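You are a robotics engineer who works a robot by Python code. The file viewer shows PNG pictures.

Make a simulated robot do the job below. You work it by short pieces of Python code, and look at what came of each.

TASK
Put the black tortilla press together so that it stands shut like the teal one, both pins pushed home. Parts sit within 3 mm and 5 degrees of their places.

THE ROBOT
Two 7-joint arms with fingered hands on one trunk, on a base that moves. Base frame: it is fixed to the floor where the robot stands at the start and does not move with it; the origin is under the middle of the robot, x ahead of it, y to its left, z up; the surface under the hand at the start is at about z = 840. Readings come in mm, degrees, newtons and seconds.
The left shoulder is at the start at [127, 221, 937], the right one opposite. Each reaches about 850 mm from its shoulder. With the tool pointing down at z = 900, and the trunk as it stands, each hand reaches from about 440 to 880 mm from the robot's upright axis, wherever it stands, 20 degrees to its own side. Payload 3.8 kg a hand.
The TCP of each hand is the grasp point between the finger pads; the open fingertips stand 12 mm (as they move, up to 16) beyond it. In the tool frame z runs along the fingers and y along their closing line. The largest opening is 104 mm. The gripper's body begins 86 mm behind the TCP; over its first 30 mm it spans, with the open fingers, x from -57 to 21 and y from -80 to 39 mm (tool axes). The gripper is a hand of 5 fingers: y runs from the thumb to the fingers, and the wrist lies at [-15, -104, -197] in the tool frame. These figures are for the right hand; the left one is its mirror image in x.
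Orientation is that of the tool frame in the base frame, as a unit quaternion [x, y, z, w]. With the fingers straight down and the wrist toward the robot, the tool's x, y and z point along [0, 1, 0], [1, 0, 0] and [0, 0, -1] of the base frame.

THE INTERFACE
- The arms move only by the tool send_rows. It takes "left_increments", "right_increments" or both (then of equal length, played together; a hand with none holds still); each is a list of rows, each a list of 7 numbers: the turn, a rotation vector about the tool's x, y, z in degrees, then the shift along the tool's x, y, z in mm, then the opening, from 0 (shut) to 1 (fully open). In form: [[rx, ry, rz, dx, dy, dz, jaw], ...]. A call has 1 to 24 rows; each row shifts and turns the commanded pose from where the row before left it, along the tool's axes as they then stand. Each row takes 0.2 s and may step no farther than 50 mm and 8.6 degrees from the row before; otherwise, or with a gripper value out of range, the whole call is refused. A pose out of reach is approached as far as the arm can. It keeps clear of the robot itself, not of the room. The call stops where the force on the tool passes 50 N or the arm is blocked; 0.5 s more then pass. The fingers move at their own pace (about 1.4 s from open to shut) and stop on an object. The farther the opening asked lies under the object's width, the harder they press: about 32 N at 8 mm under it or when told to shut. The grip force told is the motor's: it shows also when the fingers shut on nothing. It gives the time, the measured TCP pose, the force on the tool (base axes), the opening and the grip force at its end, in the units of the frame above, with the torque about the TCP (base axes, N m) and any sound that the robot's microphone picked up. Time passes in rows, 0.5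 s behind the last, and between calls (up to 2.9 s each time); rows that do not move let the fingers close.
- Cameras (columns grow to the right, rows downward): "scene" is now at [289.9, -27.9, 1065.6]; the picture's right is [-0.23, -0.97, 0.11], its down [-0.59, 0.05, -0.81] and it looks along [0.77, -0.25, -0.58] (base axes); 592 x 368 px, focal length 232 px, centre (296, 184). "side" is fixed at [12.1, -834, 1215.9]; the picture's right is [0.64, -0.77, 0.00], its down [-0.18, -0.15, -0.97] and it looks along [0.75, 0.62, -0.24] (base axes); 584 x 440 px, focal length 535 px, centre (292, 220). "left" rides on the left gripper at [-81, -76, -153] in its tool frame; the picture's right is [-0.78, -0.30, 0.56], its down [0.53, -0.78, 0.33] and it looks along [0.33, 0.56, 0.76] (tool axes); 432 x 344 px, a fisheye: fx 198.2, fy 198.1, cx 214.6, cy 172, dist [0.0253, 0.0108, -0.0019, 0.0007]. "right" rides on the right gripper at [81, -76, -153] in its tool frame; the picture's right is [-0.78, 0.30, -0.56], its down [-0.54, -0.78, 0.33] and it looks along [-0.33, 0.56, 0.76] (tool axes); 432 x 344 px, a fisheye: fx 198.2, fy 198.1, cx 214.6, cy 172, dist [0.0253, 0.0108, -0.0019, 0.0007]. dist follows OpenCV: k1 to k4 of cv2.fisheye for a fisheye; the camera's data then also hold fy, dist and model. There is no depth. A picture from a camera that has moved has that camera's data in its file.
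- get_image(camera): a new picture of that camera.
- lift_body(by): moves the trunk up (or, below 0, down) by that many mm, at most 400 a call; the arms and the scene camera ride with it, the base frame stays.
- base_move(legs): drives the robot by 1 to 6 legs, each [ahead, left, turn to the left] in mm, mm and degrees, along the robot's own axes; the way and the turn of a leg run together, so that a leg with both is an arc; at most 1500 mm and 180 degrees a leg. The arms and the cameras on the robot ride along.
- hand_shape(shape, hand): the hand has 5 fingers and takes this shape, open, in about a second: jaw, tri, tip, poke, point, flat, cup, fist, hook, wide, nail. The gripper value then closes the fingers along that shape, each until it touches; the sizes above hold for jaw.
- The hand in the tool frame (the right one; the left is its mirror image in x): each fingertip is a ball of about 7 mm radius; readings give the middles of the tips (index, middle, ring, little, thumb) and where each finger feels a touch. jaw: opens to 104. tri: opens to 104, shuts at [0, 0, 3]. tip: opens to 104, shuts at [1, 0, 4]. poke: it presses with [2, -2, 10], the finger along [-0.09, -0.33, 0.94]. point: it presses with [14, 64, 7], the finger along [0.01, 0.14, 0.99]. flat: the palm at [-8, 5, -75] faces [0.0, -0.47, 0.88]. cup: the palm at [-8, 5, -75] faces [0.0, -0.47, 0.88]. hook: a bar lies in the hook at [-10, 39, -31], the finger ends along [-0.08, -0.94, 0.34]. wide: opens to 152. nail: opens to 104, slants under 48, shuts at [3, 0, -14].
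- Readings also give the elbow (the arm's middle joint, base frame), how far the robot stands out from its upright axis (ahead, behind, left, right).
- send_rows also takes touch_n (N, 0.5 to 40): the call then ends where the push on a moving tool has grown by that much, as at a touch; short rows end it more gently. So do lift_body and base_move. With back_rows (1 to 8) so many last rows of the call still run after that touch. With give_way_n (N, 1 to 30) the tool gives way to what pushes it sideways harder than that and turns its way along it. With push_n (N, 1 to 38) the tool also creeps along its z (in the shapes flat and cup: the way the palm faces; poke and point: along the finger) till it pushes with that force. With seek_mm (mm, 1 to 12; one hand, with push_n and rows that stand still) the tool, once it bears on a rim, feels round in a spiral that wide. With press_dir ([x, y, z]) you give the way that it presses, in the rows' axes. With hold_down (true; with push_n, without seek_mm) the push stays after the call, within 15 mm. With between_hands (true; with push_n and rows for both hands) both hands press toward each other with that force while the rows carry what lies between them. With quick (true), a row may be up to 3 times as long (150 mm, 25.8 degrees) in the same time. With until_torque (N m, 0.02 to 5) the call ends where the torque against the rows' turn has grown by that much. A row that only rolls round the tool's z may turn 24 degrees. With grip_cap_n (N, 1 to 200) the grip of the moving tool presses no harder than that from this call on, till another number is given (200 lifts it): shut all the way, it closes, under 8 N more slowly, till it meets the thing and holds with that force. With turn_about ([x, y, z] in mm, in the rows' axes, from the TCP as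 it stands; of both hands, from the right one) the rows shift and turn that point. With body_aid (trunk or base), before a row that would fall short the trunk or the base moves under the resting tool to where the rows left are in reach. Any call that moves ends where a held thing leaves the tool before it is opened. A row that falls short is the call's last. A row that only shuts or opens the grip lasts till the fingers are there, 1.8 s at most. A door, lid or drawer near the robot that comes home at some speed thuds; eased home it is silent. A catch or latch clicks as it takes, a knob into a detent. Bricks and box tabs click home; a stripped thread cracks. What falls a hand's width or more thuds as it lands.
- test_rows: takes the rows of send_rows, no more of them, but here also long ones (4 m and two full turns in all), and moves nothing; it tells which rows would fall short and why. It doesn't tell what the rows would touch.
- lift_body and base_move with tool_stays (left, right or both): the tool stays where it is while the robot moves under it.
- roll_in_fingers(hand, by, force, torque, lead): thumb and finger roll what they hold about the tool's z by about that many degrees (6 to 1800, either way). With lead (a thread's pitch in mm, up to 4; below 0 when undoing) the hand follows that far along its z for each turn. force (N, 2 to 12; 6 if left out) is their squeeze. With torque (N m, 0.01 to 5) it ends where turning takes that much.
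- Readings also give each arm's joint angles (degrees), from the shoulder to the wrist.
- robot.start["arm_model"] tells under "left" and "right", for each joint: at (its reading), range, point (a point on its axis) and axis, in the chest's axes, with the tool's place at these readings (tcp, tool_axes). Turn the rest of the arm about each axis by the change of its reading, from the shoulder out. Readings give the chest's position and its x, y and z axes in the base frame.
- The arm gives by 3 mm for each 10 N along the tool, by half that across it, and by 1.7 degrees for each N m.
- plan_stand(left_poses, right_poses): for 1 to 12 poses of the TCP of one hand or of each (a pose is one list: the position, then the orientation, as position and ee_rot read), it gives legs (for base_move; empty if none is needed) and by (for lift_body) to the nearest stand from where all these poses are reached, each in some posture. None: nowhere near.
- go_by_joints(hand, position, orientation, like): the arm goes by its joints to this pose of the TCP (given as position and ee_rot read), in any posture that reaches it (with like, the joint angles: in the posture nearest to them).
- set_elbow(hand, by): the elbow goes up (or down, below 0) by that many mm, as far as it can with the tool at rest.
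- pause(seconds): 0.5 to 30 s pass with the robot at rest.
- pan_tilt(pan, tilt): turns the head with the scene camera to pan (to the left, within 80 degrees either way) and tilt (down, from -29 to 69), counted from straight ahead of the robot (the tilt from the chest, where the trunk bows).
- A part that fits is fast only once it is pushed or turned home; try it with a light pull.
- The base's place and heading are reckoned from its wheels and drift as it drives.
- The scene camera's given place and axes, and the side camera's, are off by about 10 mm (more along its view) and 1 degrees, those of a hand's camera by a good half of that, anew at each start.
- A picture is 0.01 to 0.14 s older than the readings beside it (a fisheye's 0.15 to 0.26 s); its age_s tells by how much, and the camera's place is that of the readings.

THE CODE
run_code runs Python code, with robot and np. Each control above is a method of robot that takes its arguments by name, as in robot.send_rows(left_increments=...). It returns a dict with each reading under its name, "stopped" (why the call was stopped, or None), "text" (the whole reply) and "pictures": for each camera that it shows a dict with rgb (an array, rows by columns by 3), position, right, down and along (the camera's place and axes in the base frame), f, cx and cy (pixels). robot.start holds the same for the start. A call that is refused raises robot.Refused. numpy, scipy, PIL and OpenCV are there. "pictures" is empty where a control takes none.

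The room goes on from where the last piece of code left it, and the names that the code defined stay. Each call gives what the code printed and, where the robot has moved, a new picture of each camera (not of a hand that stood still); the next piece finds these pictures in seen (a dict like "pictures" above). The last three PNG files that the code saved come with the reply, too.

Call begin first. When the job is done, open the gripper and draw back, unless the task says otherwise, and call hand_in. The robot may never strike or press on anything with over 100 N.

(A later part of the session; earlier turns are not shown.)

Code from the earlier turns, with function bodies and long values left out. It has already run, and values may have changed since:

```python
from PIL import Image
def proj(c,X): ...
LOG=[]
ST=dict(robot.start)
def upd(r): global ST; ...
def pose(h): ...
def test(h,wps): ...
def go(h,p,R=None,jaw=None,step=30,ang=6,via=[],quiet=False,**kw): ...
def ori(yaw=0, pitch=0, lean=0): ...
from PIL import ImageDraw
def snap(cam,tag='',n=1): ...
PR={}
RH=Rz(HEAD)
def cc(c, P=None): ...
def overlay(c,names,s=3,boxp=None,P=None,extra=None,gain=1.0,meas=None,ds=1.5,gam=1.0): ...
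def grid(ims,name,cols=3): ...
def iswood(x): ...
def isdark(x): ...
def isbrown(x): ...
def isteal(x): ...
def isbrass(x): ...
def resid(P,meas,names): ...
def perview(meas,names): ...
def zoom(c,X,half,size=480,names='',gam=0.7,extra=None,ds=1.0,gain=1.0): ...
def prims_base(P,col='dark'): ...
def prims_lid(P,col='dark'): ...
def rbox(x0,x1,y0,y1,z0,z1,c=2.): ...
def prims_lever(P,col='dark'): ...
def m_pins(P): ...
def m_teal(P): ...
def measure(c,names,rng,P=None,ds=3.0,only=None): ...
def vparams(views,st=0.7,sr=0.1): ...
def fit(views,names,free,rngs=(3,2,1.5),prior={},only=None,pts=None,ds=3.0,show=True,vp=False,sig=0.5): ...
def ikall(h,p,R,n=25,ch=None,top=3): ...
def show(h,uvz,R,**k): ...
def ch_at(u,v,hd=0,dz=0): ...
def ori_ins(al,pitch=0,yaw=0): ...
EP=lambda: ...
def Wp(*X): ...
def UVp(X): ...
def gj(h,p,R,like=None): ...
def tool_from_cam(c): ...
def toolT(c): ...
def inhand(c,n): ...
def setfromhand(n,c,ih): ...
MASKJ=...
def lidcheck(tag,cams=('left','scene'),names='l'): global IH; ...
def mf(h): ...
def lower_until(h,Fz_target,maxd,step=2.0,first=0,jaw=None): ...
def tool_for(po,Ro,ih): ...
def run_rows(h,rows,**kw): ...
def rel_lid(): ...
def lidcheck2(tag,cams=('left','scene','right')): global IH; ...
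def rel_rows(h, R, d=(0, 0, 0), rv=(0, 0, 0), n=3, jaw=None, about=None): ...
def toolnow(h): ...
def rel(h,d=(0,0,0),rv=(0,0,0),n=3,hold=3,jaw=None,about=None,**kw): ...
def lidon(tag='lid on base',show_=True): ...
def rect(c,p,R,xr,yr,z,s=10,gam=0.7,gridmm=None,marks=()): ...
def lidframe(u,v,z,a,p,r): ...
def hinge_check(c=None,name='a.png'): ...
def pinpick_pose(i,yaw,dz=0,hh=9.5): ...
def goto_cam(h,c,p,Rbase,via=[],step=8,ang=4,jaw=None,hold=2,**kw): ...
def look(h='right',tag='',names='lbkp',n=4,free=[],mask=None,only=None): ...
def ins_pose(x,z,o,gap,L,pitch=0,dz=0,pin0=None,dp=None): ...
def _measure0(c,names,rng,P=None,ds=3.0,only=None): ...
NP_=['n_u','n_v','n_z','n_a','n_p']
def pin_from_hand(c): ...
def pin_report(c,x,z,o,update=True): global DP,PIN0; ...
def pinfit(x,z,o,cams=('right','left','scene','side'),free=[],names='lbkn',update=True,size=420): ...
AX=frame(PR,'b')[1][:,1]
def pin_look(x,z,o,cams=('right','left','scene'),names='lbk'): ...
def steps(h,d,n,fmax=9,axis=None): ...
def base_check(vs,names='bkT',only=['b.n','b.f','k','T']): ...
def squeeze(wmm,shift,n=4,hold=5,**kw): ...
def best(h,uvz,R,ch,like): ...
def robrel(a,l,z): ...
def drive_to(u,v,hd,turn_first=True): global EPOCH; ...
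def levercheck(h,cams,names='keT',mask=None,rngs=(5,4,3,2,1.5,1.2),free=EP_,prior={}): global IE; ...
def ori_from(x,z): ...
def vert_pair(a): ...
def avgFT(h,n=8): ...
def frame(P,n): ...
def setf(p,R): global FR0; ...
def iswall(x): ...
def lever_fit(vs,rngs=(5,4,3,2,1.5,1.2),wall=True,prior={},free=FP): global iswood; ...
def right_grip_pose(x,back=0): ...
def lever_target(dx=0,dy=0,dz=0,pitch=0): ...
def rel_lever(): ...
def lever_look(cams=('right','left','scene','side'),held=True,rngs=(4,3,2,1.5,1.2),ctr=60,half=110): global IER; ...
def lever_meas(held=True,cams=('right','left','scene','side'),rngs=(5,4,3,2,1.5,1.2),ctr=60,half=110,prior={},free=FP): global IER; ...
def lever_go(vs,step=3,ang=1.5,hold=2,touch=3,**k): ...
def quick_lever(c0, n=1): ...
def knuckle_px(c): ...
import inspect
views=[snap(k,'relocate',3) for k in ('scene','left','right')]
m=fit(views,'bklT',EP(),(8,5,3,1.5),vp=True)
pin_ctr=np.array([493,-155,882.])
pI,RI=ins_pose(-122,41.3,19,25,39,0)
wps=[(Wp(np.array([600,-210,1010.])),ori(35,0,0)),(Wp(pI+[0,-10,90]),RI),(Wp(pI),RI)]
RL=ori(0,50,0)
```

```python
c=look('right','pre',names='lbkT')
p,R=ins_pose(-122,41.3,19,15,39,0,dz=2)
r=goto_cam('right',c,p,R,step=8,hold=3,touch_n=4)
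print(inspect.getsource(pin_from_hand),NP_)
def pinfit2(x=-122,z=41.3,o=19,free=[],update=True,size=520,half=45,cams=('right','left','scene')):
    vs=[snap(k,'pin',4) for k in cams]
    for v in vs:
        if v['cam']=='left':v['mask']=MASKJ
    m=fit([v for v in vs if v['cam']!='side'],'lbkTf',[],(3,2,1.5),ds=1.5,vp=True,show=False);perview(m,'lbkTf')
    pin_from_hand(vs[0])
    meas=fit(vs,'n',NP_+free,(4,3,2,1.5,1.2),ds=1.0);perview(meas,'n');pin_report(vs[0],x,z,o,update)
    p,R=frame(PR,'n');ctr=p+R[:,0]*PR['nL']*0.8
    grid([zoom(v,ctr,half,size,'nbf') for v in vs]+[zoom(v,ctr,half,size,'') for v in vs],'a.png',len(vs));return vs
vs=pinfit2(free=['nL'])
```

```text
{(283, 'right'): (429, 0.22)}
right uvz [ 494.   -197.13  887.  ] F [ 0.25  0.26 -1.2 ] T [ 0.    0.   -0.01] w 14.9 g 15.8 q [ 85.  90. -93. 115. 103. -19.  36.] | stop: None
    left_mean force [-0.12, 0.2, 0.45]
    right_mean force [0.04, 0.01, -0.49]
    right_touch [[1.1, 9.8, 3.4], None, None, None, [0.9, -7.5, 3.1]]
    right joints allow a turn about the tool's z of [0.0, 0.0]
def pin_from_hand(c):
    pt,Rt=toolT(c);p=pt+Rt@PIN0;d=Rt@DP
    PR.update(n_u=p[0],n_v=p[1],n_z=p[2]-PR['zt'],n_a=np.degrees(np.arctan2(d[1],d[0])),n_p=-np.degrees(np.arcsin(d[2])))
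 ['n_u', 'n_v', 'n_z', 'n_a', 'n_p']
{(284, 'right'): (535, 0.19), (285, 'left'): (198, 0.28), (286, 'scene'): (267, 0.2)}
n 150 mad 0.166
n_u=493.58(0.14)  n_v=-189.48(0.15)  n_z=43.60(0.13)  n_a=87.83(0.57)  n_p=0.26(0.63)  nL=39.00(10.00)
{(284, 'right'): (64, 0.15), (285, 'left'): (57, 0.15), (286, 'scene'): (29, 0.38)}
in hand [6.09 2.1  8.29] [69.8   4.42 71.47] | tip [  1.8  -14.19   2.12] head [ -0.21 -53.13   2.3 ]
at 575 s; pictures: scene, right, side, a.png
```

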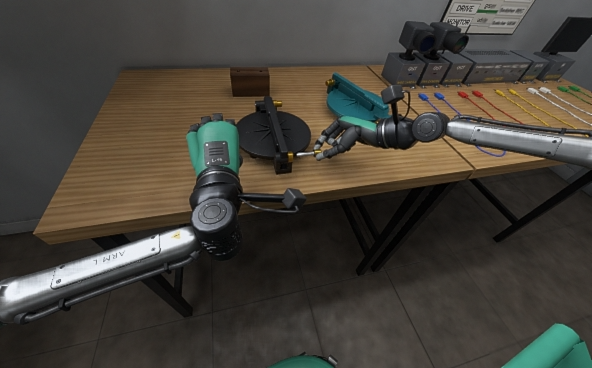

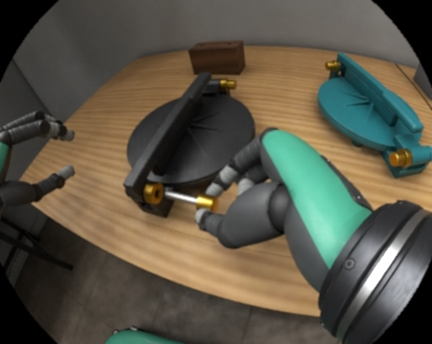

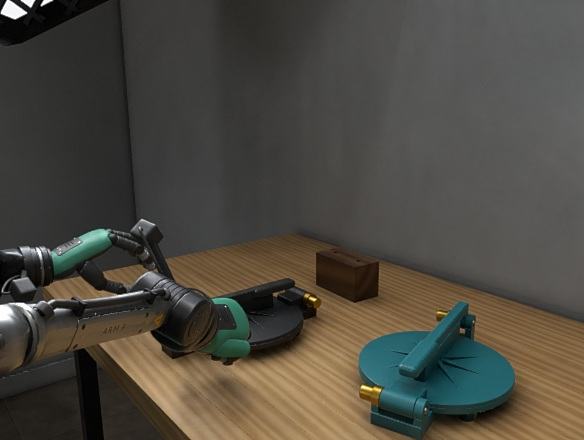

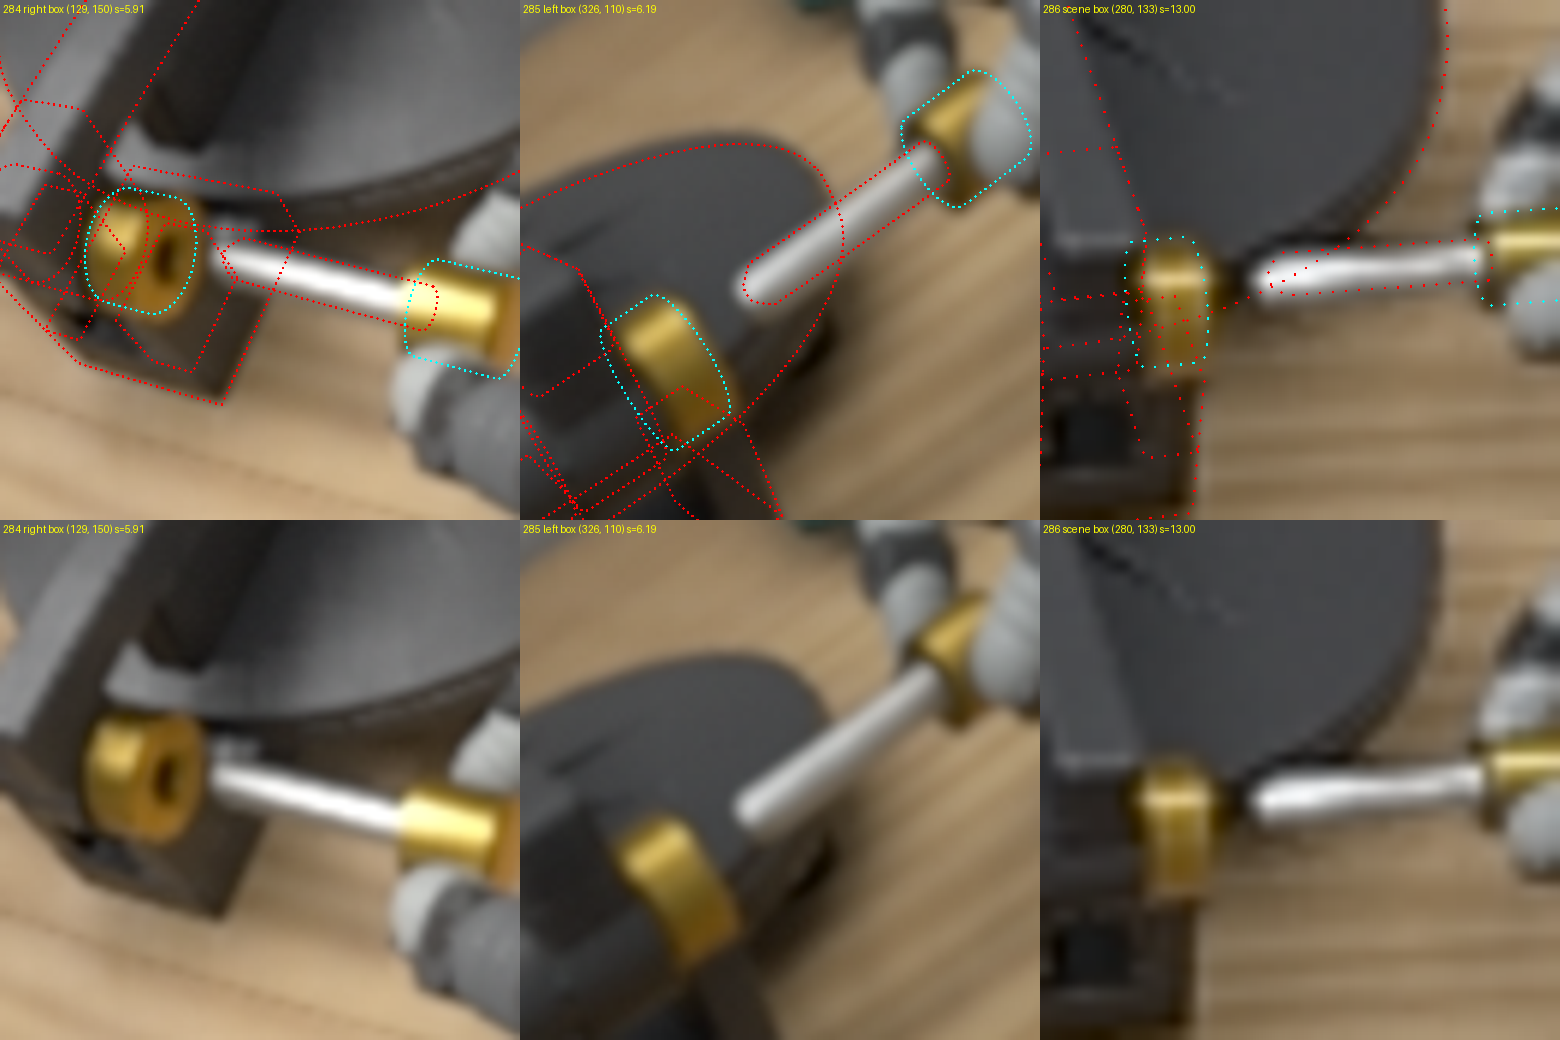

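```python
m=measure(vs[0],'bfn',2,ds=1.0)
from collections import Counter
for v in vs:
    m=measure(v,'blfn',2,ds=1.0);print(v['cam'],[(x[1],len(x[2])) for x in m])
```

```text
right [('b.disc', 26), ('b.nped', 2), ('b.nearL', 12), ('b.nearR', 52), ('b.npostL', 4), ('b.fearR', 20), ('l.disc', 140), ('l.kn', 8), ('f.kn', 23), ('f.bar', 20), ('f.handle', 35), ('n.shaft', 28), ('n.head', 41)]
left [('b.disc', 33), ('b.nped', 8), ('b.nearR', 43), ('b.npostR', 2), ('b.fearL', 3), ('b.fpostL', 5), ('l.disc', 124), ('f.bar', 6), ('f.handle', 4), ('n.shaft', 31), ('n.head', 25)]
scene [('b.disc', 42), ('b.nearR', 14), ('b.fped', 7), ('b.fearL', 9), ('b.fearR', 4), ('b.fpostL', 7), ('b.fpostR', 5), ('l.disc', 75), ('l.kn', 6), ('f.handle', 11), ('n.shaft', 24), ('n.head', 7)]
at 575 s; pictures: none, as the robot has not moved
```

```python
PR['nL']=41.
def refit(vs,x=-122,z=41.3,o=19,update=True,size=520,half=40,rg=(4,3,2,1.5,1.2)):
    m=fit(vs,'lbfn',[],(3,2.5,2,1.5),ds=0.7,vp=(2.0,0.1),show=False,only=['b.n']);perview(m,'lbfn')
    pin_from_hand(vs[0])
    meas=fit(vs,'n',NP_,rg,ds=1.0);perview(meas,'n');pin_report(vs[0],x,z,o,update)
    p,R=frame(PR,'n');ctr=p+R[:,0]*PR['nL']*0.9
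    pb,Rb=frame(PR,'b');hole=[pb+Rb@[x+4.2*np.cos(a),-o,z+4.2*np.sin(a)] for a in np.linspace(0,6.28,20)]
    ims=[]
    for v in vs:
        im=zoom(v,ctr,half,size,'nb');ims.append(im)
    grid(ims+[zoom(v,ctr,half,size,'') for v in vs],'a.png',len(vs))
refit(vs)
```

```text
{(284, 'right'): (106, 0.26), (285, 'left'): (77, 0.19), (286, 'scene'): (16, 0.38)}
n 141 mad 0.148
n_u=492.43(0.14)  n_v=-187.24(0.14)  n_z=44.93(0.13)  n_a=86.56(0.54)  n_p=1.21(0.60)
{(284, 'right'): (65, 0.14), (285, 'left'): (51, 0.15), (286, 'scene'): (25, 0.2)}
in hand [7.86 0.33 5.1 ] [68.46  6.71 72.59] | tip [  1.69 -10.     2.77] head [ -1.33 -50.88   3.63]
at 575 s; pictures: a.png
```

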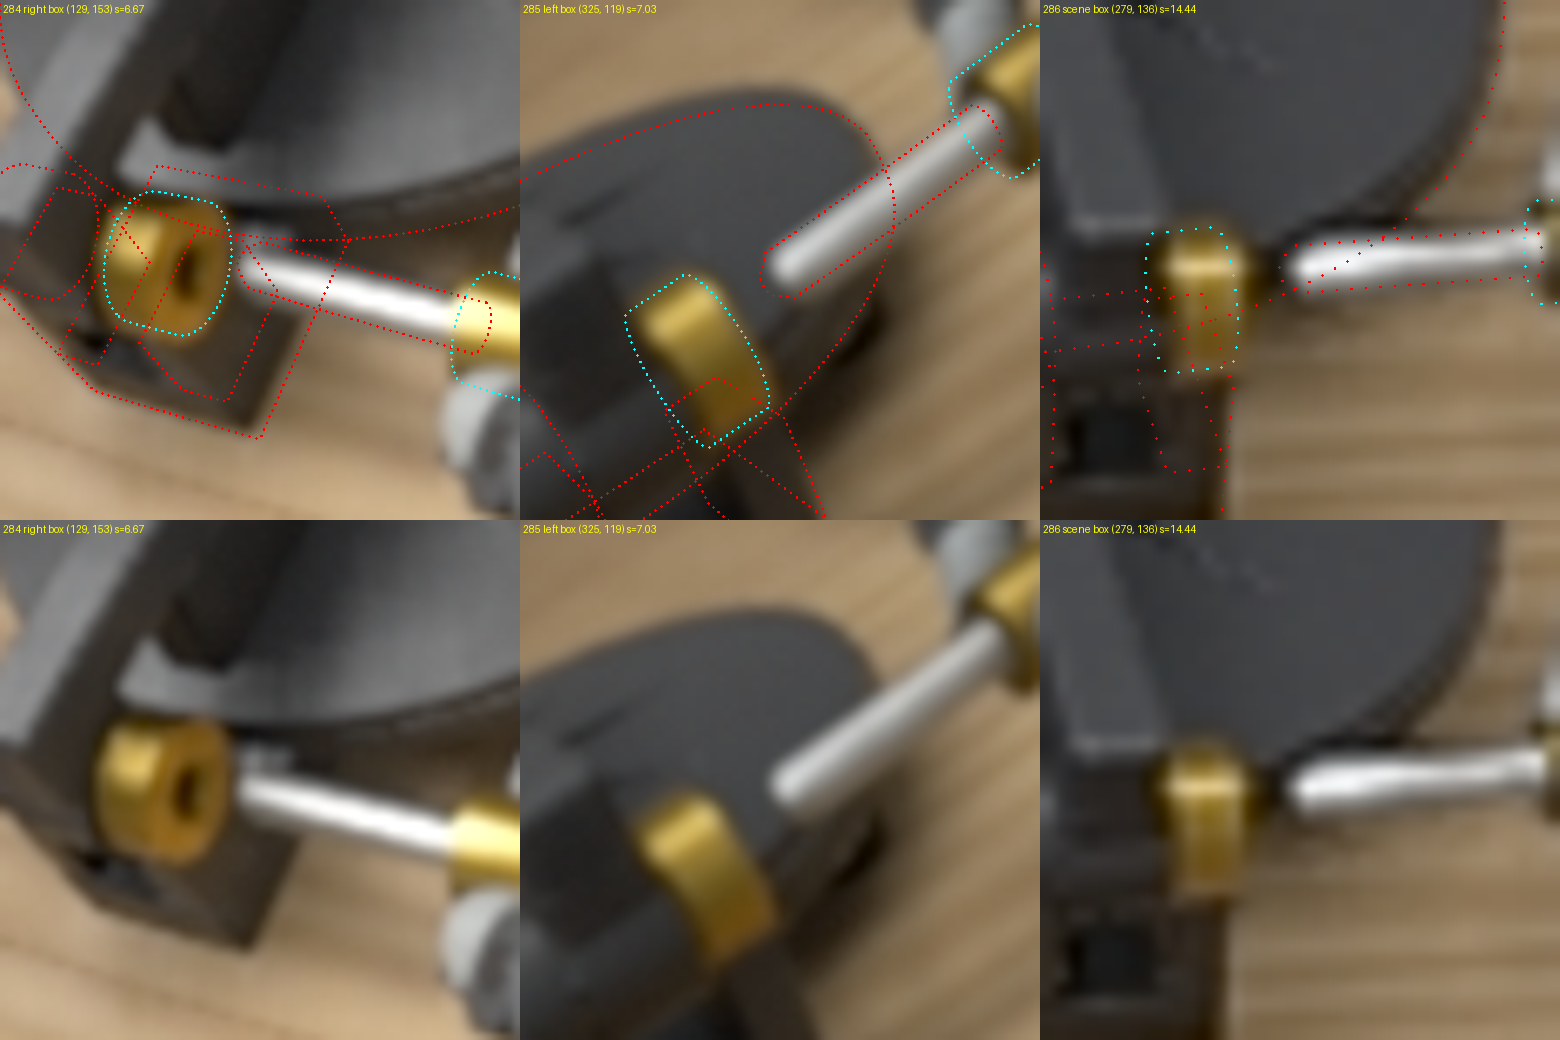

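```python
def refit(vs,x=-122,z=41.3,o=19,update=True,size=520,half=36,rg=(4,3,2,1.5,1.2)):
    for v in vs:
        for k in('tx','ty','tz','rx','ry','rz'):PR['v%d_%s'%(v['id'],k)]=0.
    m=fit(vs,'lbkTf',[],(3,2,1.5),ds=1.5,vp=True,show=False)
    pin_from_hand(vs[0])
    meas=fit(vs,'n',NP_,rg,ds=1.0);perview(meas,'n');pin_report(vs[0],x,z,o,update)
    p,R=frame(PR,'n');pb,Rb=frame(PR,'b');ctr=pb+Rb@[x,-o-8,z]
    ring=lambda r,y:[pb+Rb@[x+r*np.cos(a),y,z+r*np.sin(a)] for a in np.linspace(0,6.28,int(4*r))]
    ex=np.array(ring(4.2,-o)+ring(11,-o)+[pb+Rb@[x,-o-k,z] for k in range(0,50,4)])
    grid([zoom(v,ctr,half,size,'n',extra=ex) for v in vs]+[zoom(v,ctr,half,size,'') for v in vs],'a.png',len(vs))
def pinfit2(cams=('right','left','scene'),**k):
    vs=[snap(c_,'pin',4) for c_ in cams]
    for v in vs:
        if v['cam']=='left':v['mask']=MASKJ
    refit(vs,**k);return vs
PIN0=np.array([6.09,2.1,8.29]);DP=np.array([.698,.0442,.7147]);DP/=np.linalg.norm(DP)
refit(vs)
p,R=ins_pose(-122,41.3,19,4,41,0,dz=0)
r=goto_cam('right',vs[0],p,R,step=2,ang=1,hold=3,touch_n=3)
vs=pinfit2()
```

```text
n 150 mad 0.168
n_u=493.58(0.14)  n_v=-189.48(0.15)  n_z=43.60(0.13)  n_a=87.81(0.57)  n_p=0.24(0.63)
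{(284, 'right'): (65, 0.15), (285, 'left'): (57, 0.14), (286, 'scene'): (28, 0.39)}
in hand [6.1  2.1  8.29] [69.82  4.45 71.45] | tip [  1.91 -12.19   2.13] head [ -0.22 -53.14   2.3 ]
right uvz [ 493.66 -189.41  884.9 ] F [ 0.   0.  -0.7] T [ 0.   -0.01 -0.01] w 14.9 g 15.9 q [ 84.  88. -92. 113. 110. -20.  28.] | stop: None
    left_mean force [-0.1, -0.31, -0.02]
    right_mean force [0.03, 0.24, -0.46]
    right_touch [[1.2, 10.2, 3.3], None, None, None, [-0.1, -8.1, 2.8]]
    right joints allow a turn about the tool's z of [0.0, 0.0]
n 121 mad 0.16
n_u=494.66(0.14)  n_v=-180.95(0.13)  n_z=41.10(0.17)  n_a=90.35(0.66)  n_p=4.73(0.97)
{(287, 'right'): (63, 0.12), (288, 'left'): (36, 0.3), (289, 'scene'): (22, 0.22)}
in hand [5.43 2.09 9.02] [63.7   5.   76.92] | tip [ 1.3  -3.76 -3.58] head [  0.99 -44.62  -0.2 ]
at 577 s; pictures: scene, right, side, a.png
```

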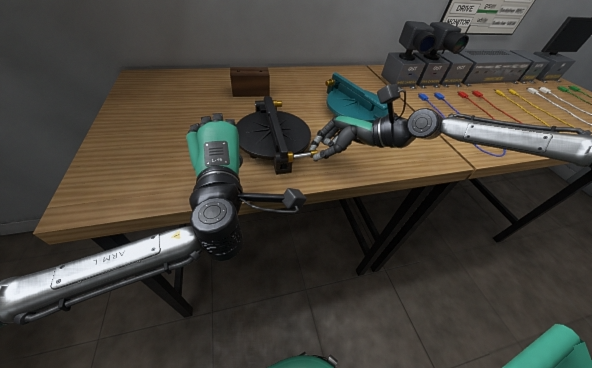

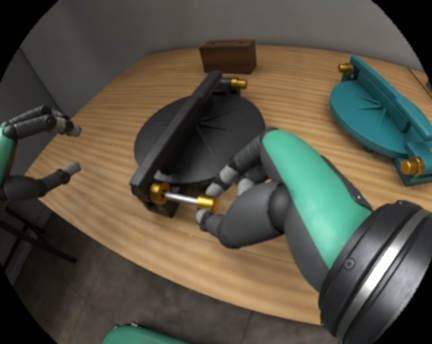

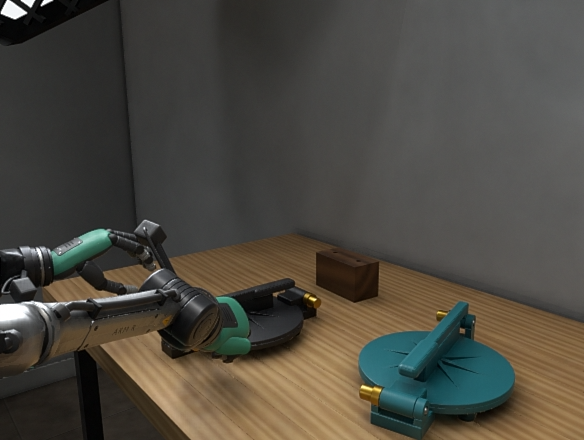

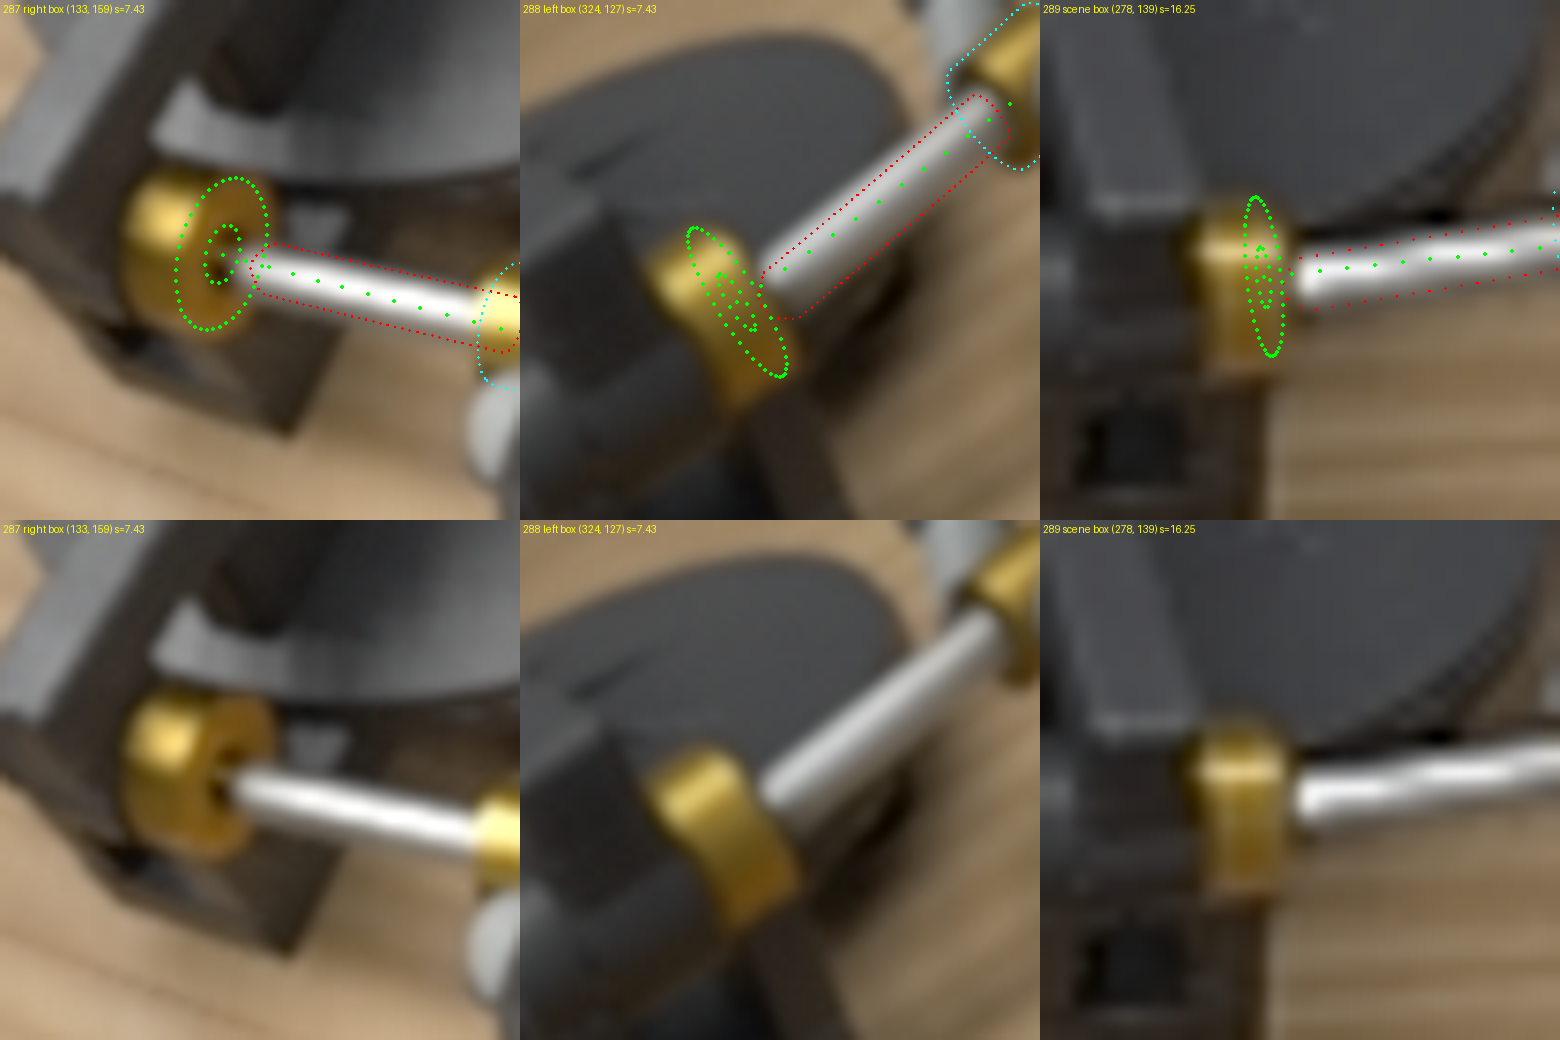

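```python
print(type(LOG),len(LOG))
A=[c for c in (LOG if isinstance(LOG,list) else LOG.values()) if c['id'] in (278,283,284,287)]
grid([overlay(c,'',9,(150,180,230,220),gam=0.8) for c in A],'a.png',2)
B=[c for c in (LOG if isinstance(LOG,list) else LOG.values()) if c['id'] in (285,288)]
pb,Rb=frame(PR,'b')
ex=np.array([pb+Rb@[-122+s*3.7*0.46,-19-k,41.3+s*3.7*0.89] for k in range(0,50,2) for s in(-1,1)])
grid([overlay(c,'',9,(335,115,415,195),gam=0.6,extra=ex) for c in B],'b.png',2)
```

```text
<class 'list'> 290
at 577 s; pictures: a.png, b.png
```

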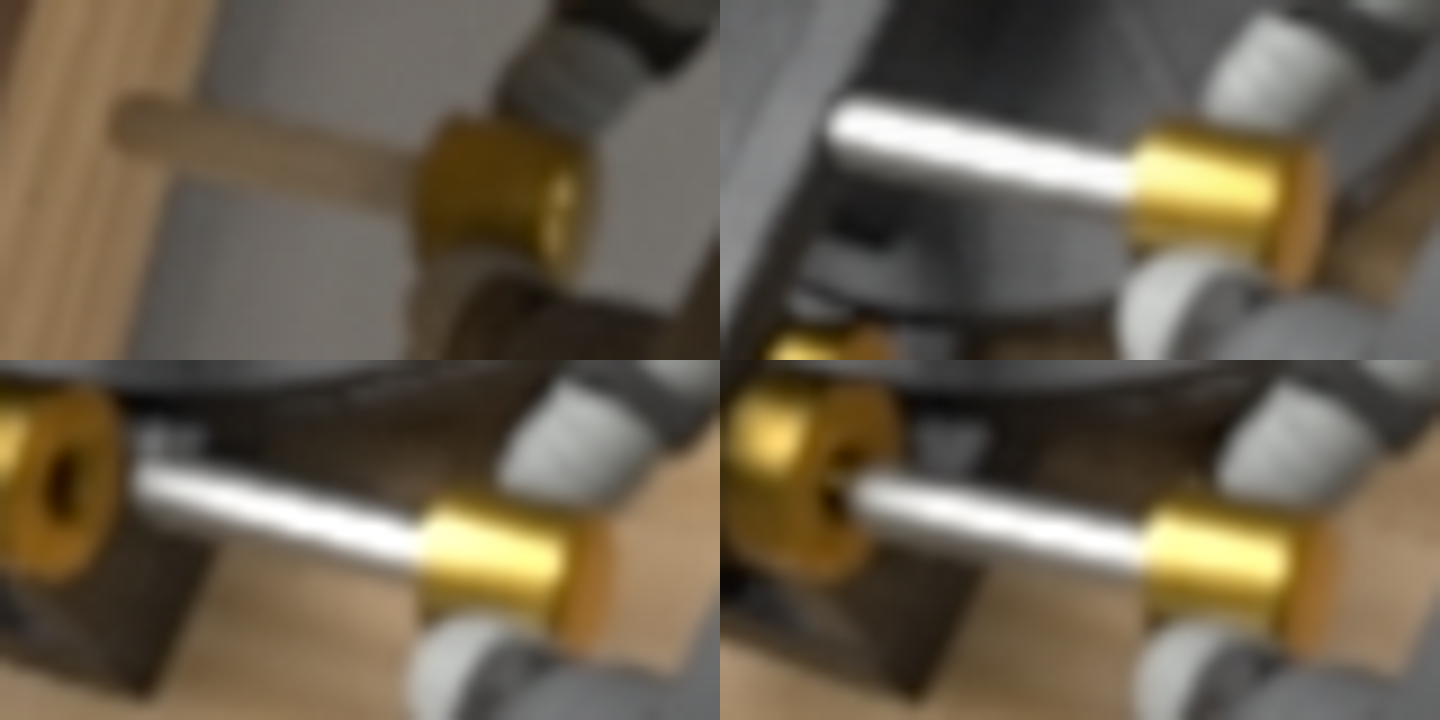

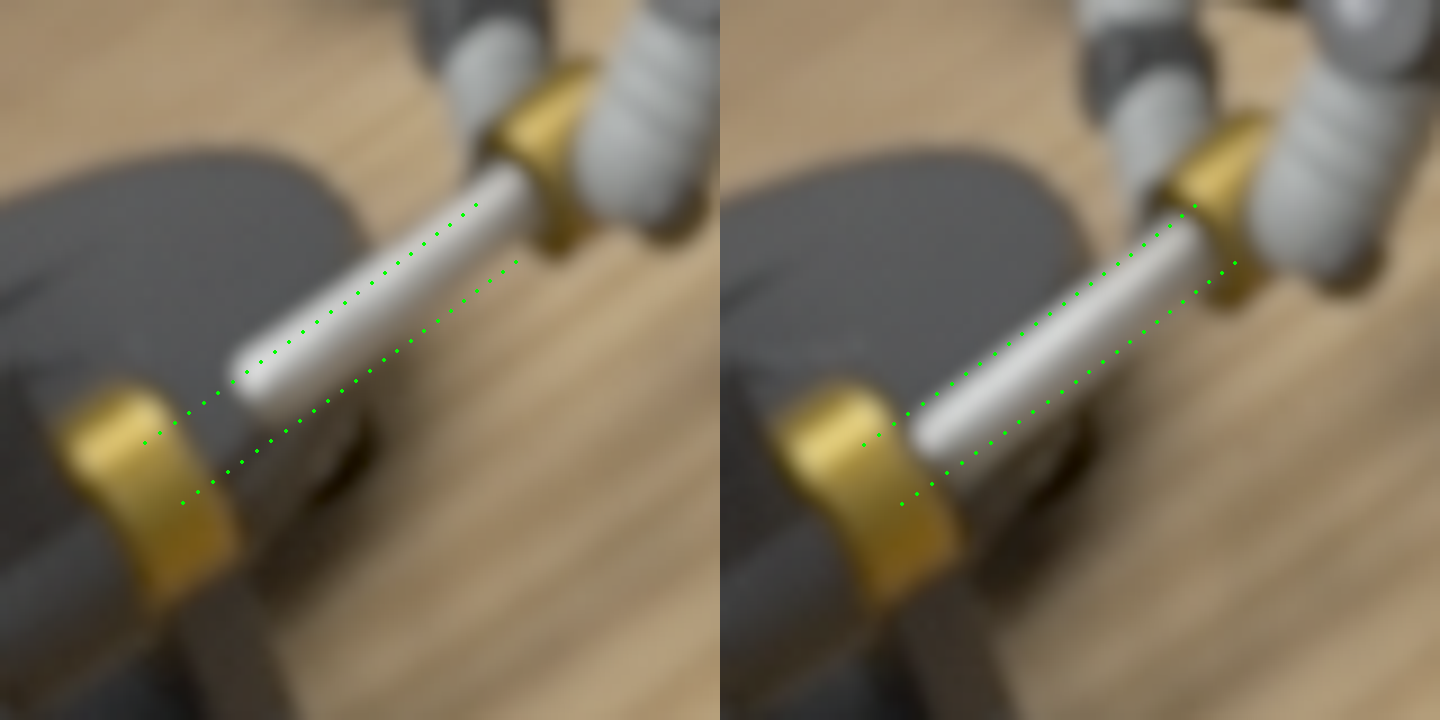

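```python
PIN0=np.array([6.0,2.1,8.5]);DP=np.array([.69,.044,.725]);DP/=np.linalg.norm(DP)
r=steps('right',RH@(np.array(AX)*2.0),6,fmax=4)
def pin_view(cams=('right','left','scene'),x=-122,z=41.3,o=19,half=45,size=520,yc=-8):
    vs=[snap(c_,'pin',4) for c_ in cams]
    for v in vs:
        if v['cam']=='left':v['mask']=MASKJ
    m=fit([v for v in vs if v['cam']!='side'],'lbkTf',[],(3,2,1.5),ds=1.5,vp=True,show=False)
    pb,Rb=frame(PR,'b');ctr=pb+Rb@[x,-o+yc,z]
    ex=np.array([pb+Rb@[x,-o-k,z] for k in range(0,60,5)])
    pt,Rt=toolT(vs[0]);print('head (from hand)',Rb.T@(pt+Rt@PIN0-pb)-[x,-o,z])
    grid([zoom(v,ctr,half,size,'f',extra=ex) for v in vs]+[zoom(v,ctr,half,size,'') for v in vs],'a.png',len(vs));return vs
print(AX)
vs=pin_view()
```

```text
0 [ 491.32 -188.58  884.2 ] [-0.17 -0.05 -0.42] [ 0.   -0.01  0.02] 14.8 None
1 [ 491.94 -187.72  883.3 ] [-0.07 -0.13 -0.4 ] [-0.01 -0.   -0.01] 14.8 None
2 [ 490.97 -186.61  884.8 ] [-0.21 -1.16 -0.55] [ 0.   -0.02 -0.02] 15.2 None
3 [ 491.41 -186.3   884.7 ] [ 0.5  -4.49 -0.53] [ 0.02 -0.01  0.02] 15.1 None
[-0.01  1.    0.  ]
head (from hand) [  1.97 -40.22  -0.49]
at 582 s; pictures: scene, right, side, a.png
```

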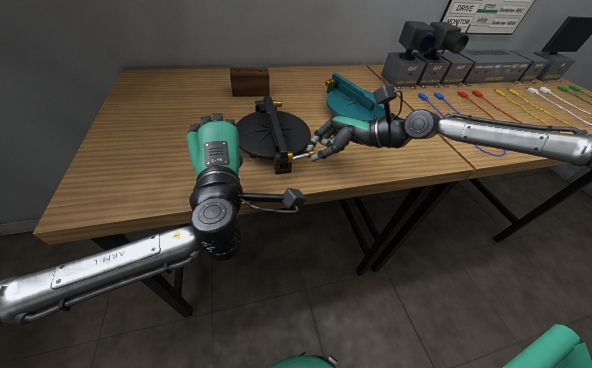

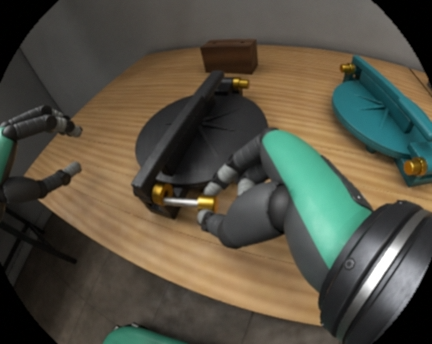

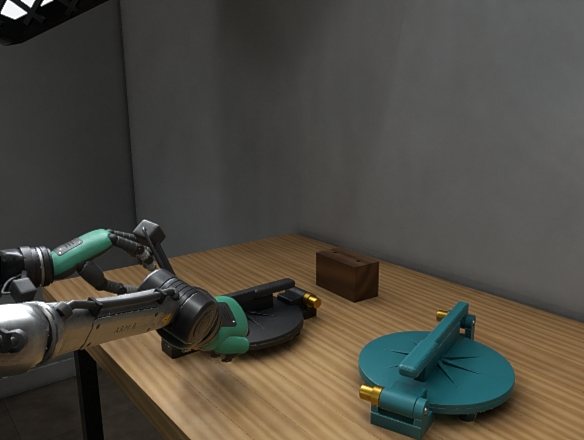

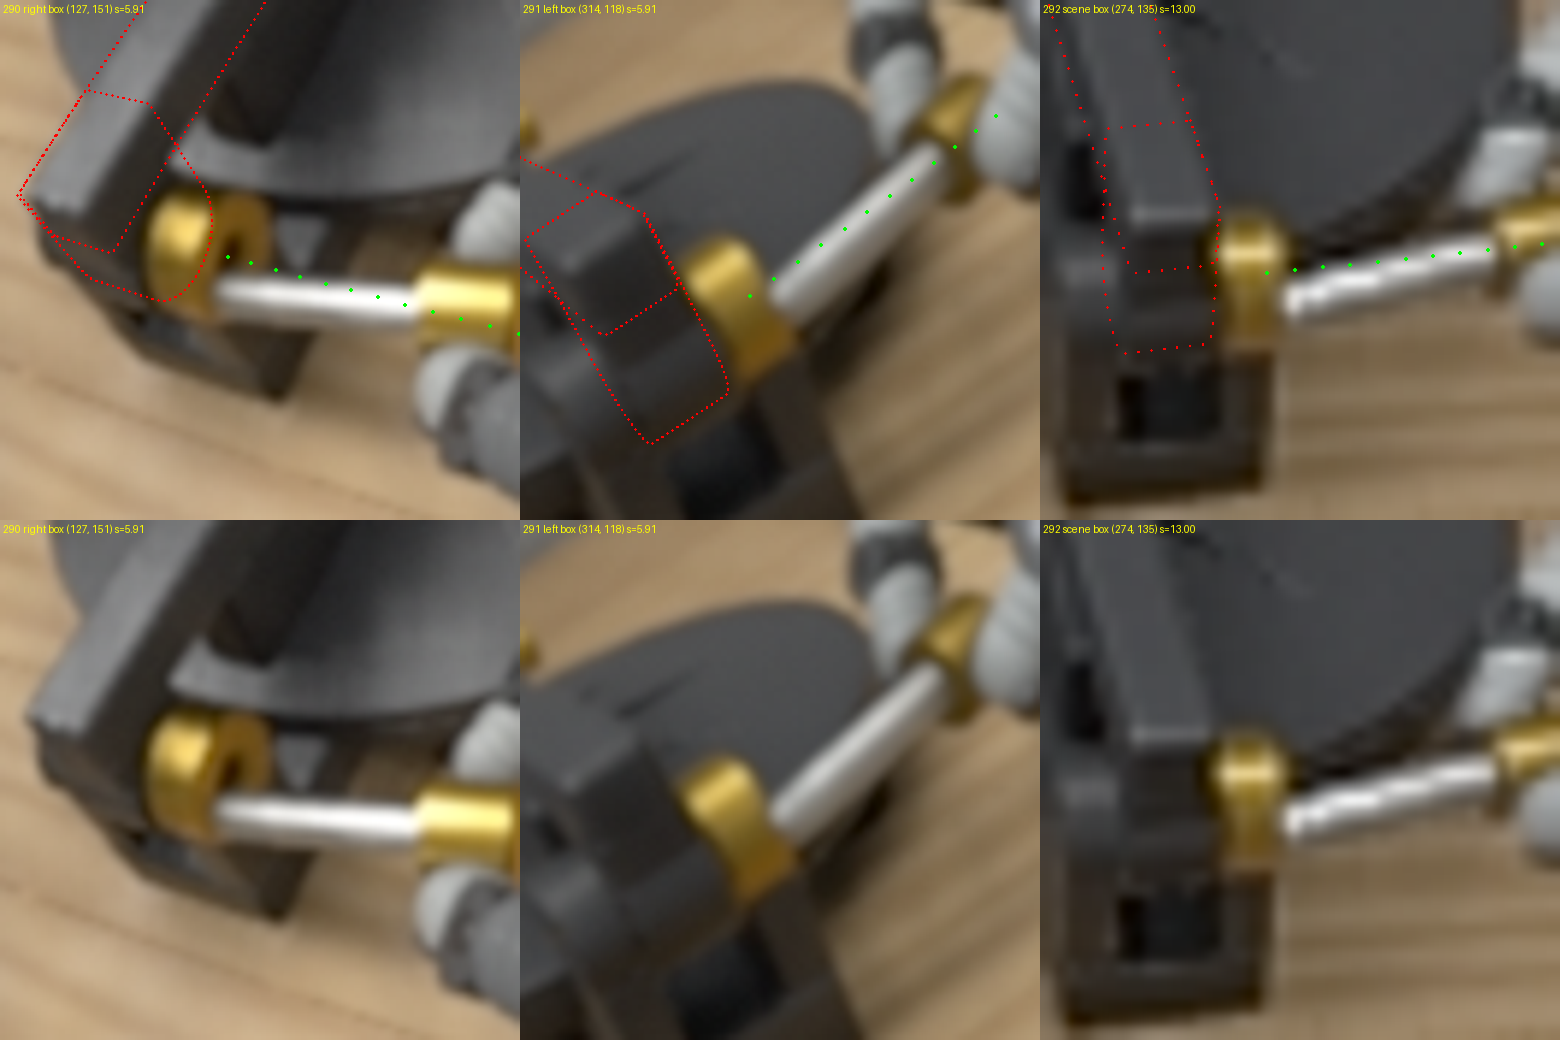

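```python
r=rel('right',RH@(np.array(AX)*-9.0),n=3,hold=4)
print(ST['right_fingertips'][0],ST['right_fingertips'][4])
A=[snap('right','drift',3)]
for i in range(3):
    r=upd(robot.pause(seconds=1.5));A.append(snap('right','drift',3));print(r['right_fingertips'][0],r['right_fingertips'][4],r['right_gripper_force'],r['right_width'])
A=[LOG[287],LOG[290]]+A
grid([overlay(c,'',7,(150,170,235,230),gam=0.8) for c in A],'b.png',2)
```

```text
right uvz [ 493.58 -190.86  883.7 ] F [ 0.27  0.16 -1.2 ] T [-0.01 -0.    0.03] w 15.2 g 16.0 q [ 84.  89. -92. 113. 111. -20.  27.] | stop: None
    left_mean force [0.26, -0.27, -0.01]
    right_mean force [-0.07, -0.06, -0.25]
    right_touch [[3.4, 10.2, 3.3], None, None, None, [3.1, -8.4, 2.8]]
    right joints allow a turn about the tool's z of [0.0, 0.0]
[1.7, 14.6, 2.5] [3.9, -11.1, 2.9]
[1.7, 14.6, 2.5] [2.5, -12.0, 3.0] 16.1 14.7
[1.7, 14.6, 2.5] [2.5, -12.0, 3.0] 15.8 14.7
[1.7, 14.6, 2.5] [2.5, -12.0, 3.0] 15.7 14.7
at 588 s; pictures: scene, right, side, b.png
```

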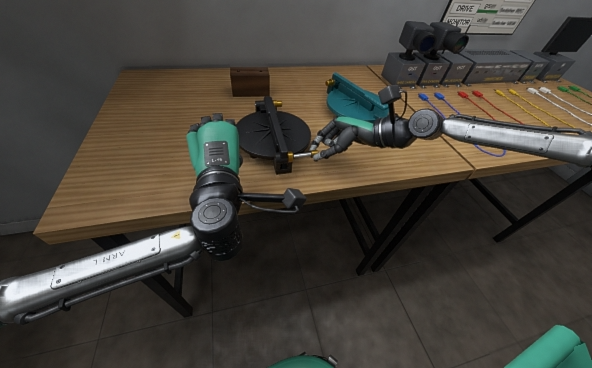

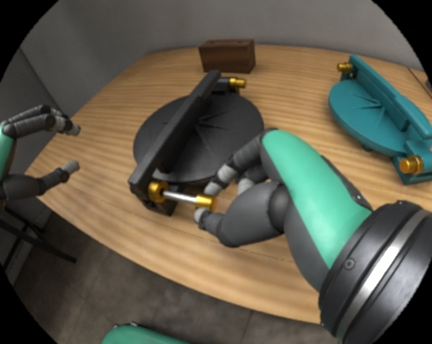

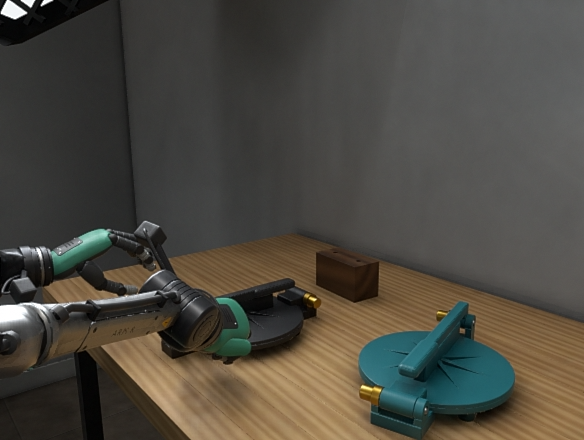

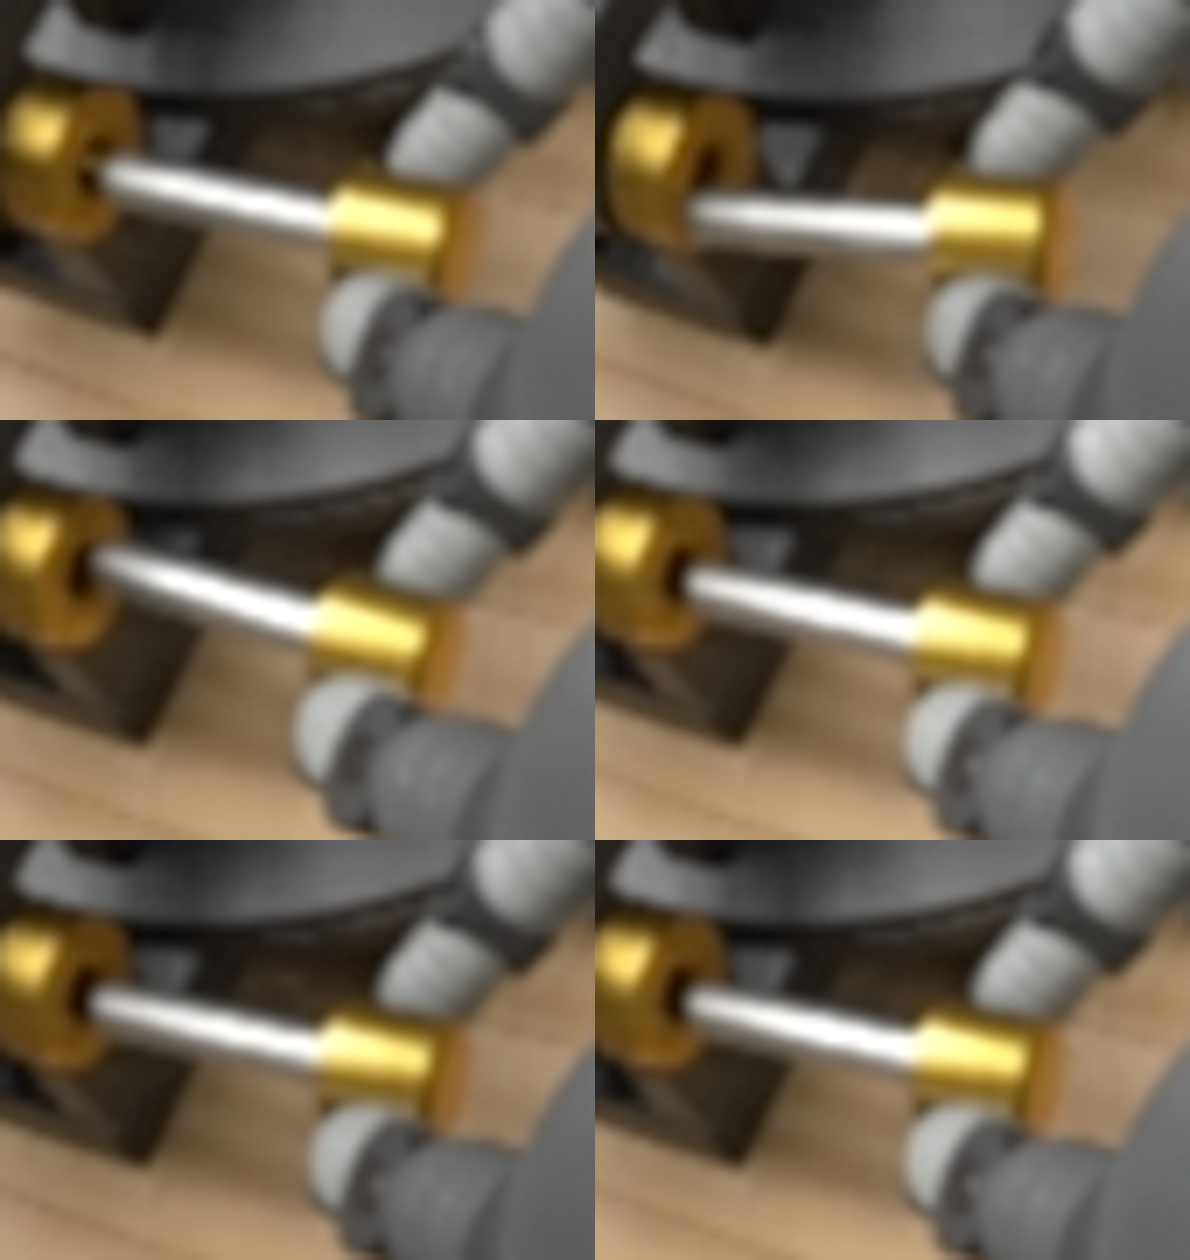

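```python
from scipy.ndimage import map_coordinates
def pin_strips(cams=('right','left'),x=-122,z=41.3,o=19,vs=None,name='a.png',y0=-62,y1=-8):
    if vs is None:
        vs=[snap(c_,'pin',4) for c_ in cams]
        for v in vs:
            if v['cam']=='left':v['mask']=MASKJ
        fit([v for v in vs if v['cam']!='side'],'lbkTf',[],(3,2,1.5),ds=1.5,vp=True,show=False)
    pb,Rb=frame(PR,'b');ims=[];S=14
    for v in vs:
        C=cc(v);a=Rb[:,1];ctr=pb+Rb@[x,-30,z];d=ctr-C['position'];n=np.cross(d,a);n/=np.linalg.norm(n)
        if n[2]<0:n=-n
        ys=np.arange(y0-14,y1,1/S)[::-1];ws=np.arange(14,-14,-1/S)
        X=(pb+Rb@[x,0,z])[None,None]+ys[None,:,None]*a+ws[:,None,None]*n
        px=proj(C,X.reshape(-1,3)).reshape(len(ws),len(ys),2)
        im=np.stack([map_coordinates(v['rgbf'][...,k],[px[...,1],px[...,0]],order=3) for k in range(3)],-1)
        I=Image.fromarray(np.clip(255*(np.clip(im,0,255)/255)**0.7,0,255).astype(np.uint8));D=ImageDraw.Draw(I)
        for w in(-11,-3.7,0,3.7,11):
            for yy in np.arange(y0-14,y1,2.):
                c0,r0=(y1-yy)*S,(14-w)*S;D.ellipse([c0-1,r0-1,c0+1,r0+1],fill=(0,255,0) if w else (255,0,0))
        for yy in(-o,-o-10,-o-20,-o-30,-o-40):D.line([(y1-yy)*S,0,(y1-yy)*S,12],fill=(255,255,0))
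        D.text((3,15),'%d %s n=%s'%(v['id'],v['cam'],np.round(Rb.T@n,2)),fill=(255,255,0));ims.append(I)
        v['strip']=(im,ys,ws,Rb.T@n)
    grid(ims,name,1);return vs
vs=pin_strips()
pin_strips(vs=[LOG[287],LOG[288]],name='b.png')
pt,Rt=toolT(vs[0]);pb,Rb=frame(PR,'b');print('head (from hand)',Rb.T@(pt+Rt@PIN0-pb)-[-122,-19,41.3])
```

```text
head (from hand) [  0.18 -46.66  -0.39]
at 588 s; pictures: a.png, b.png
```

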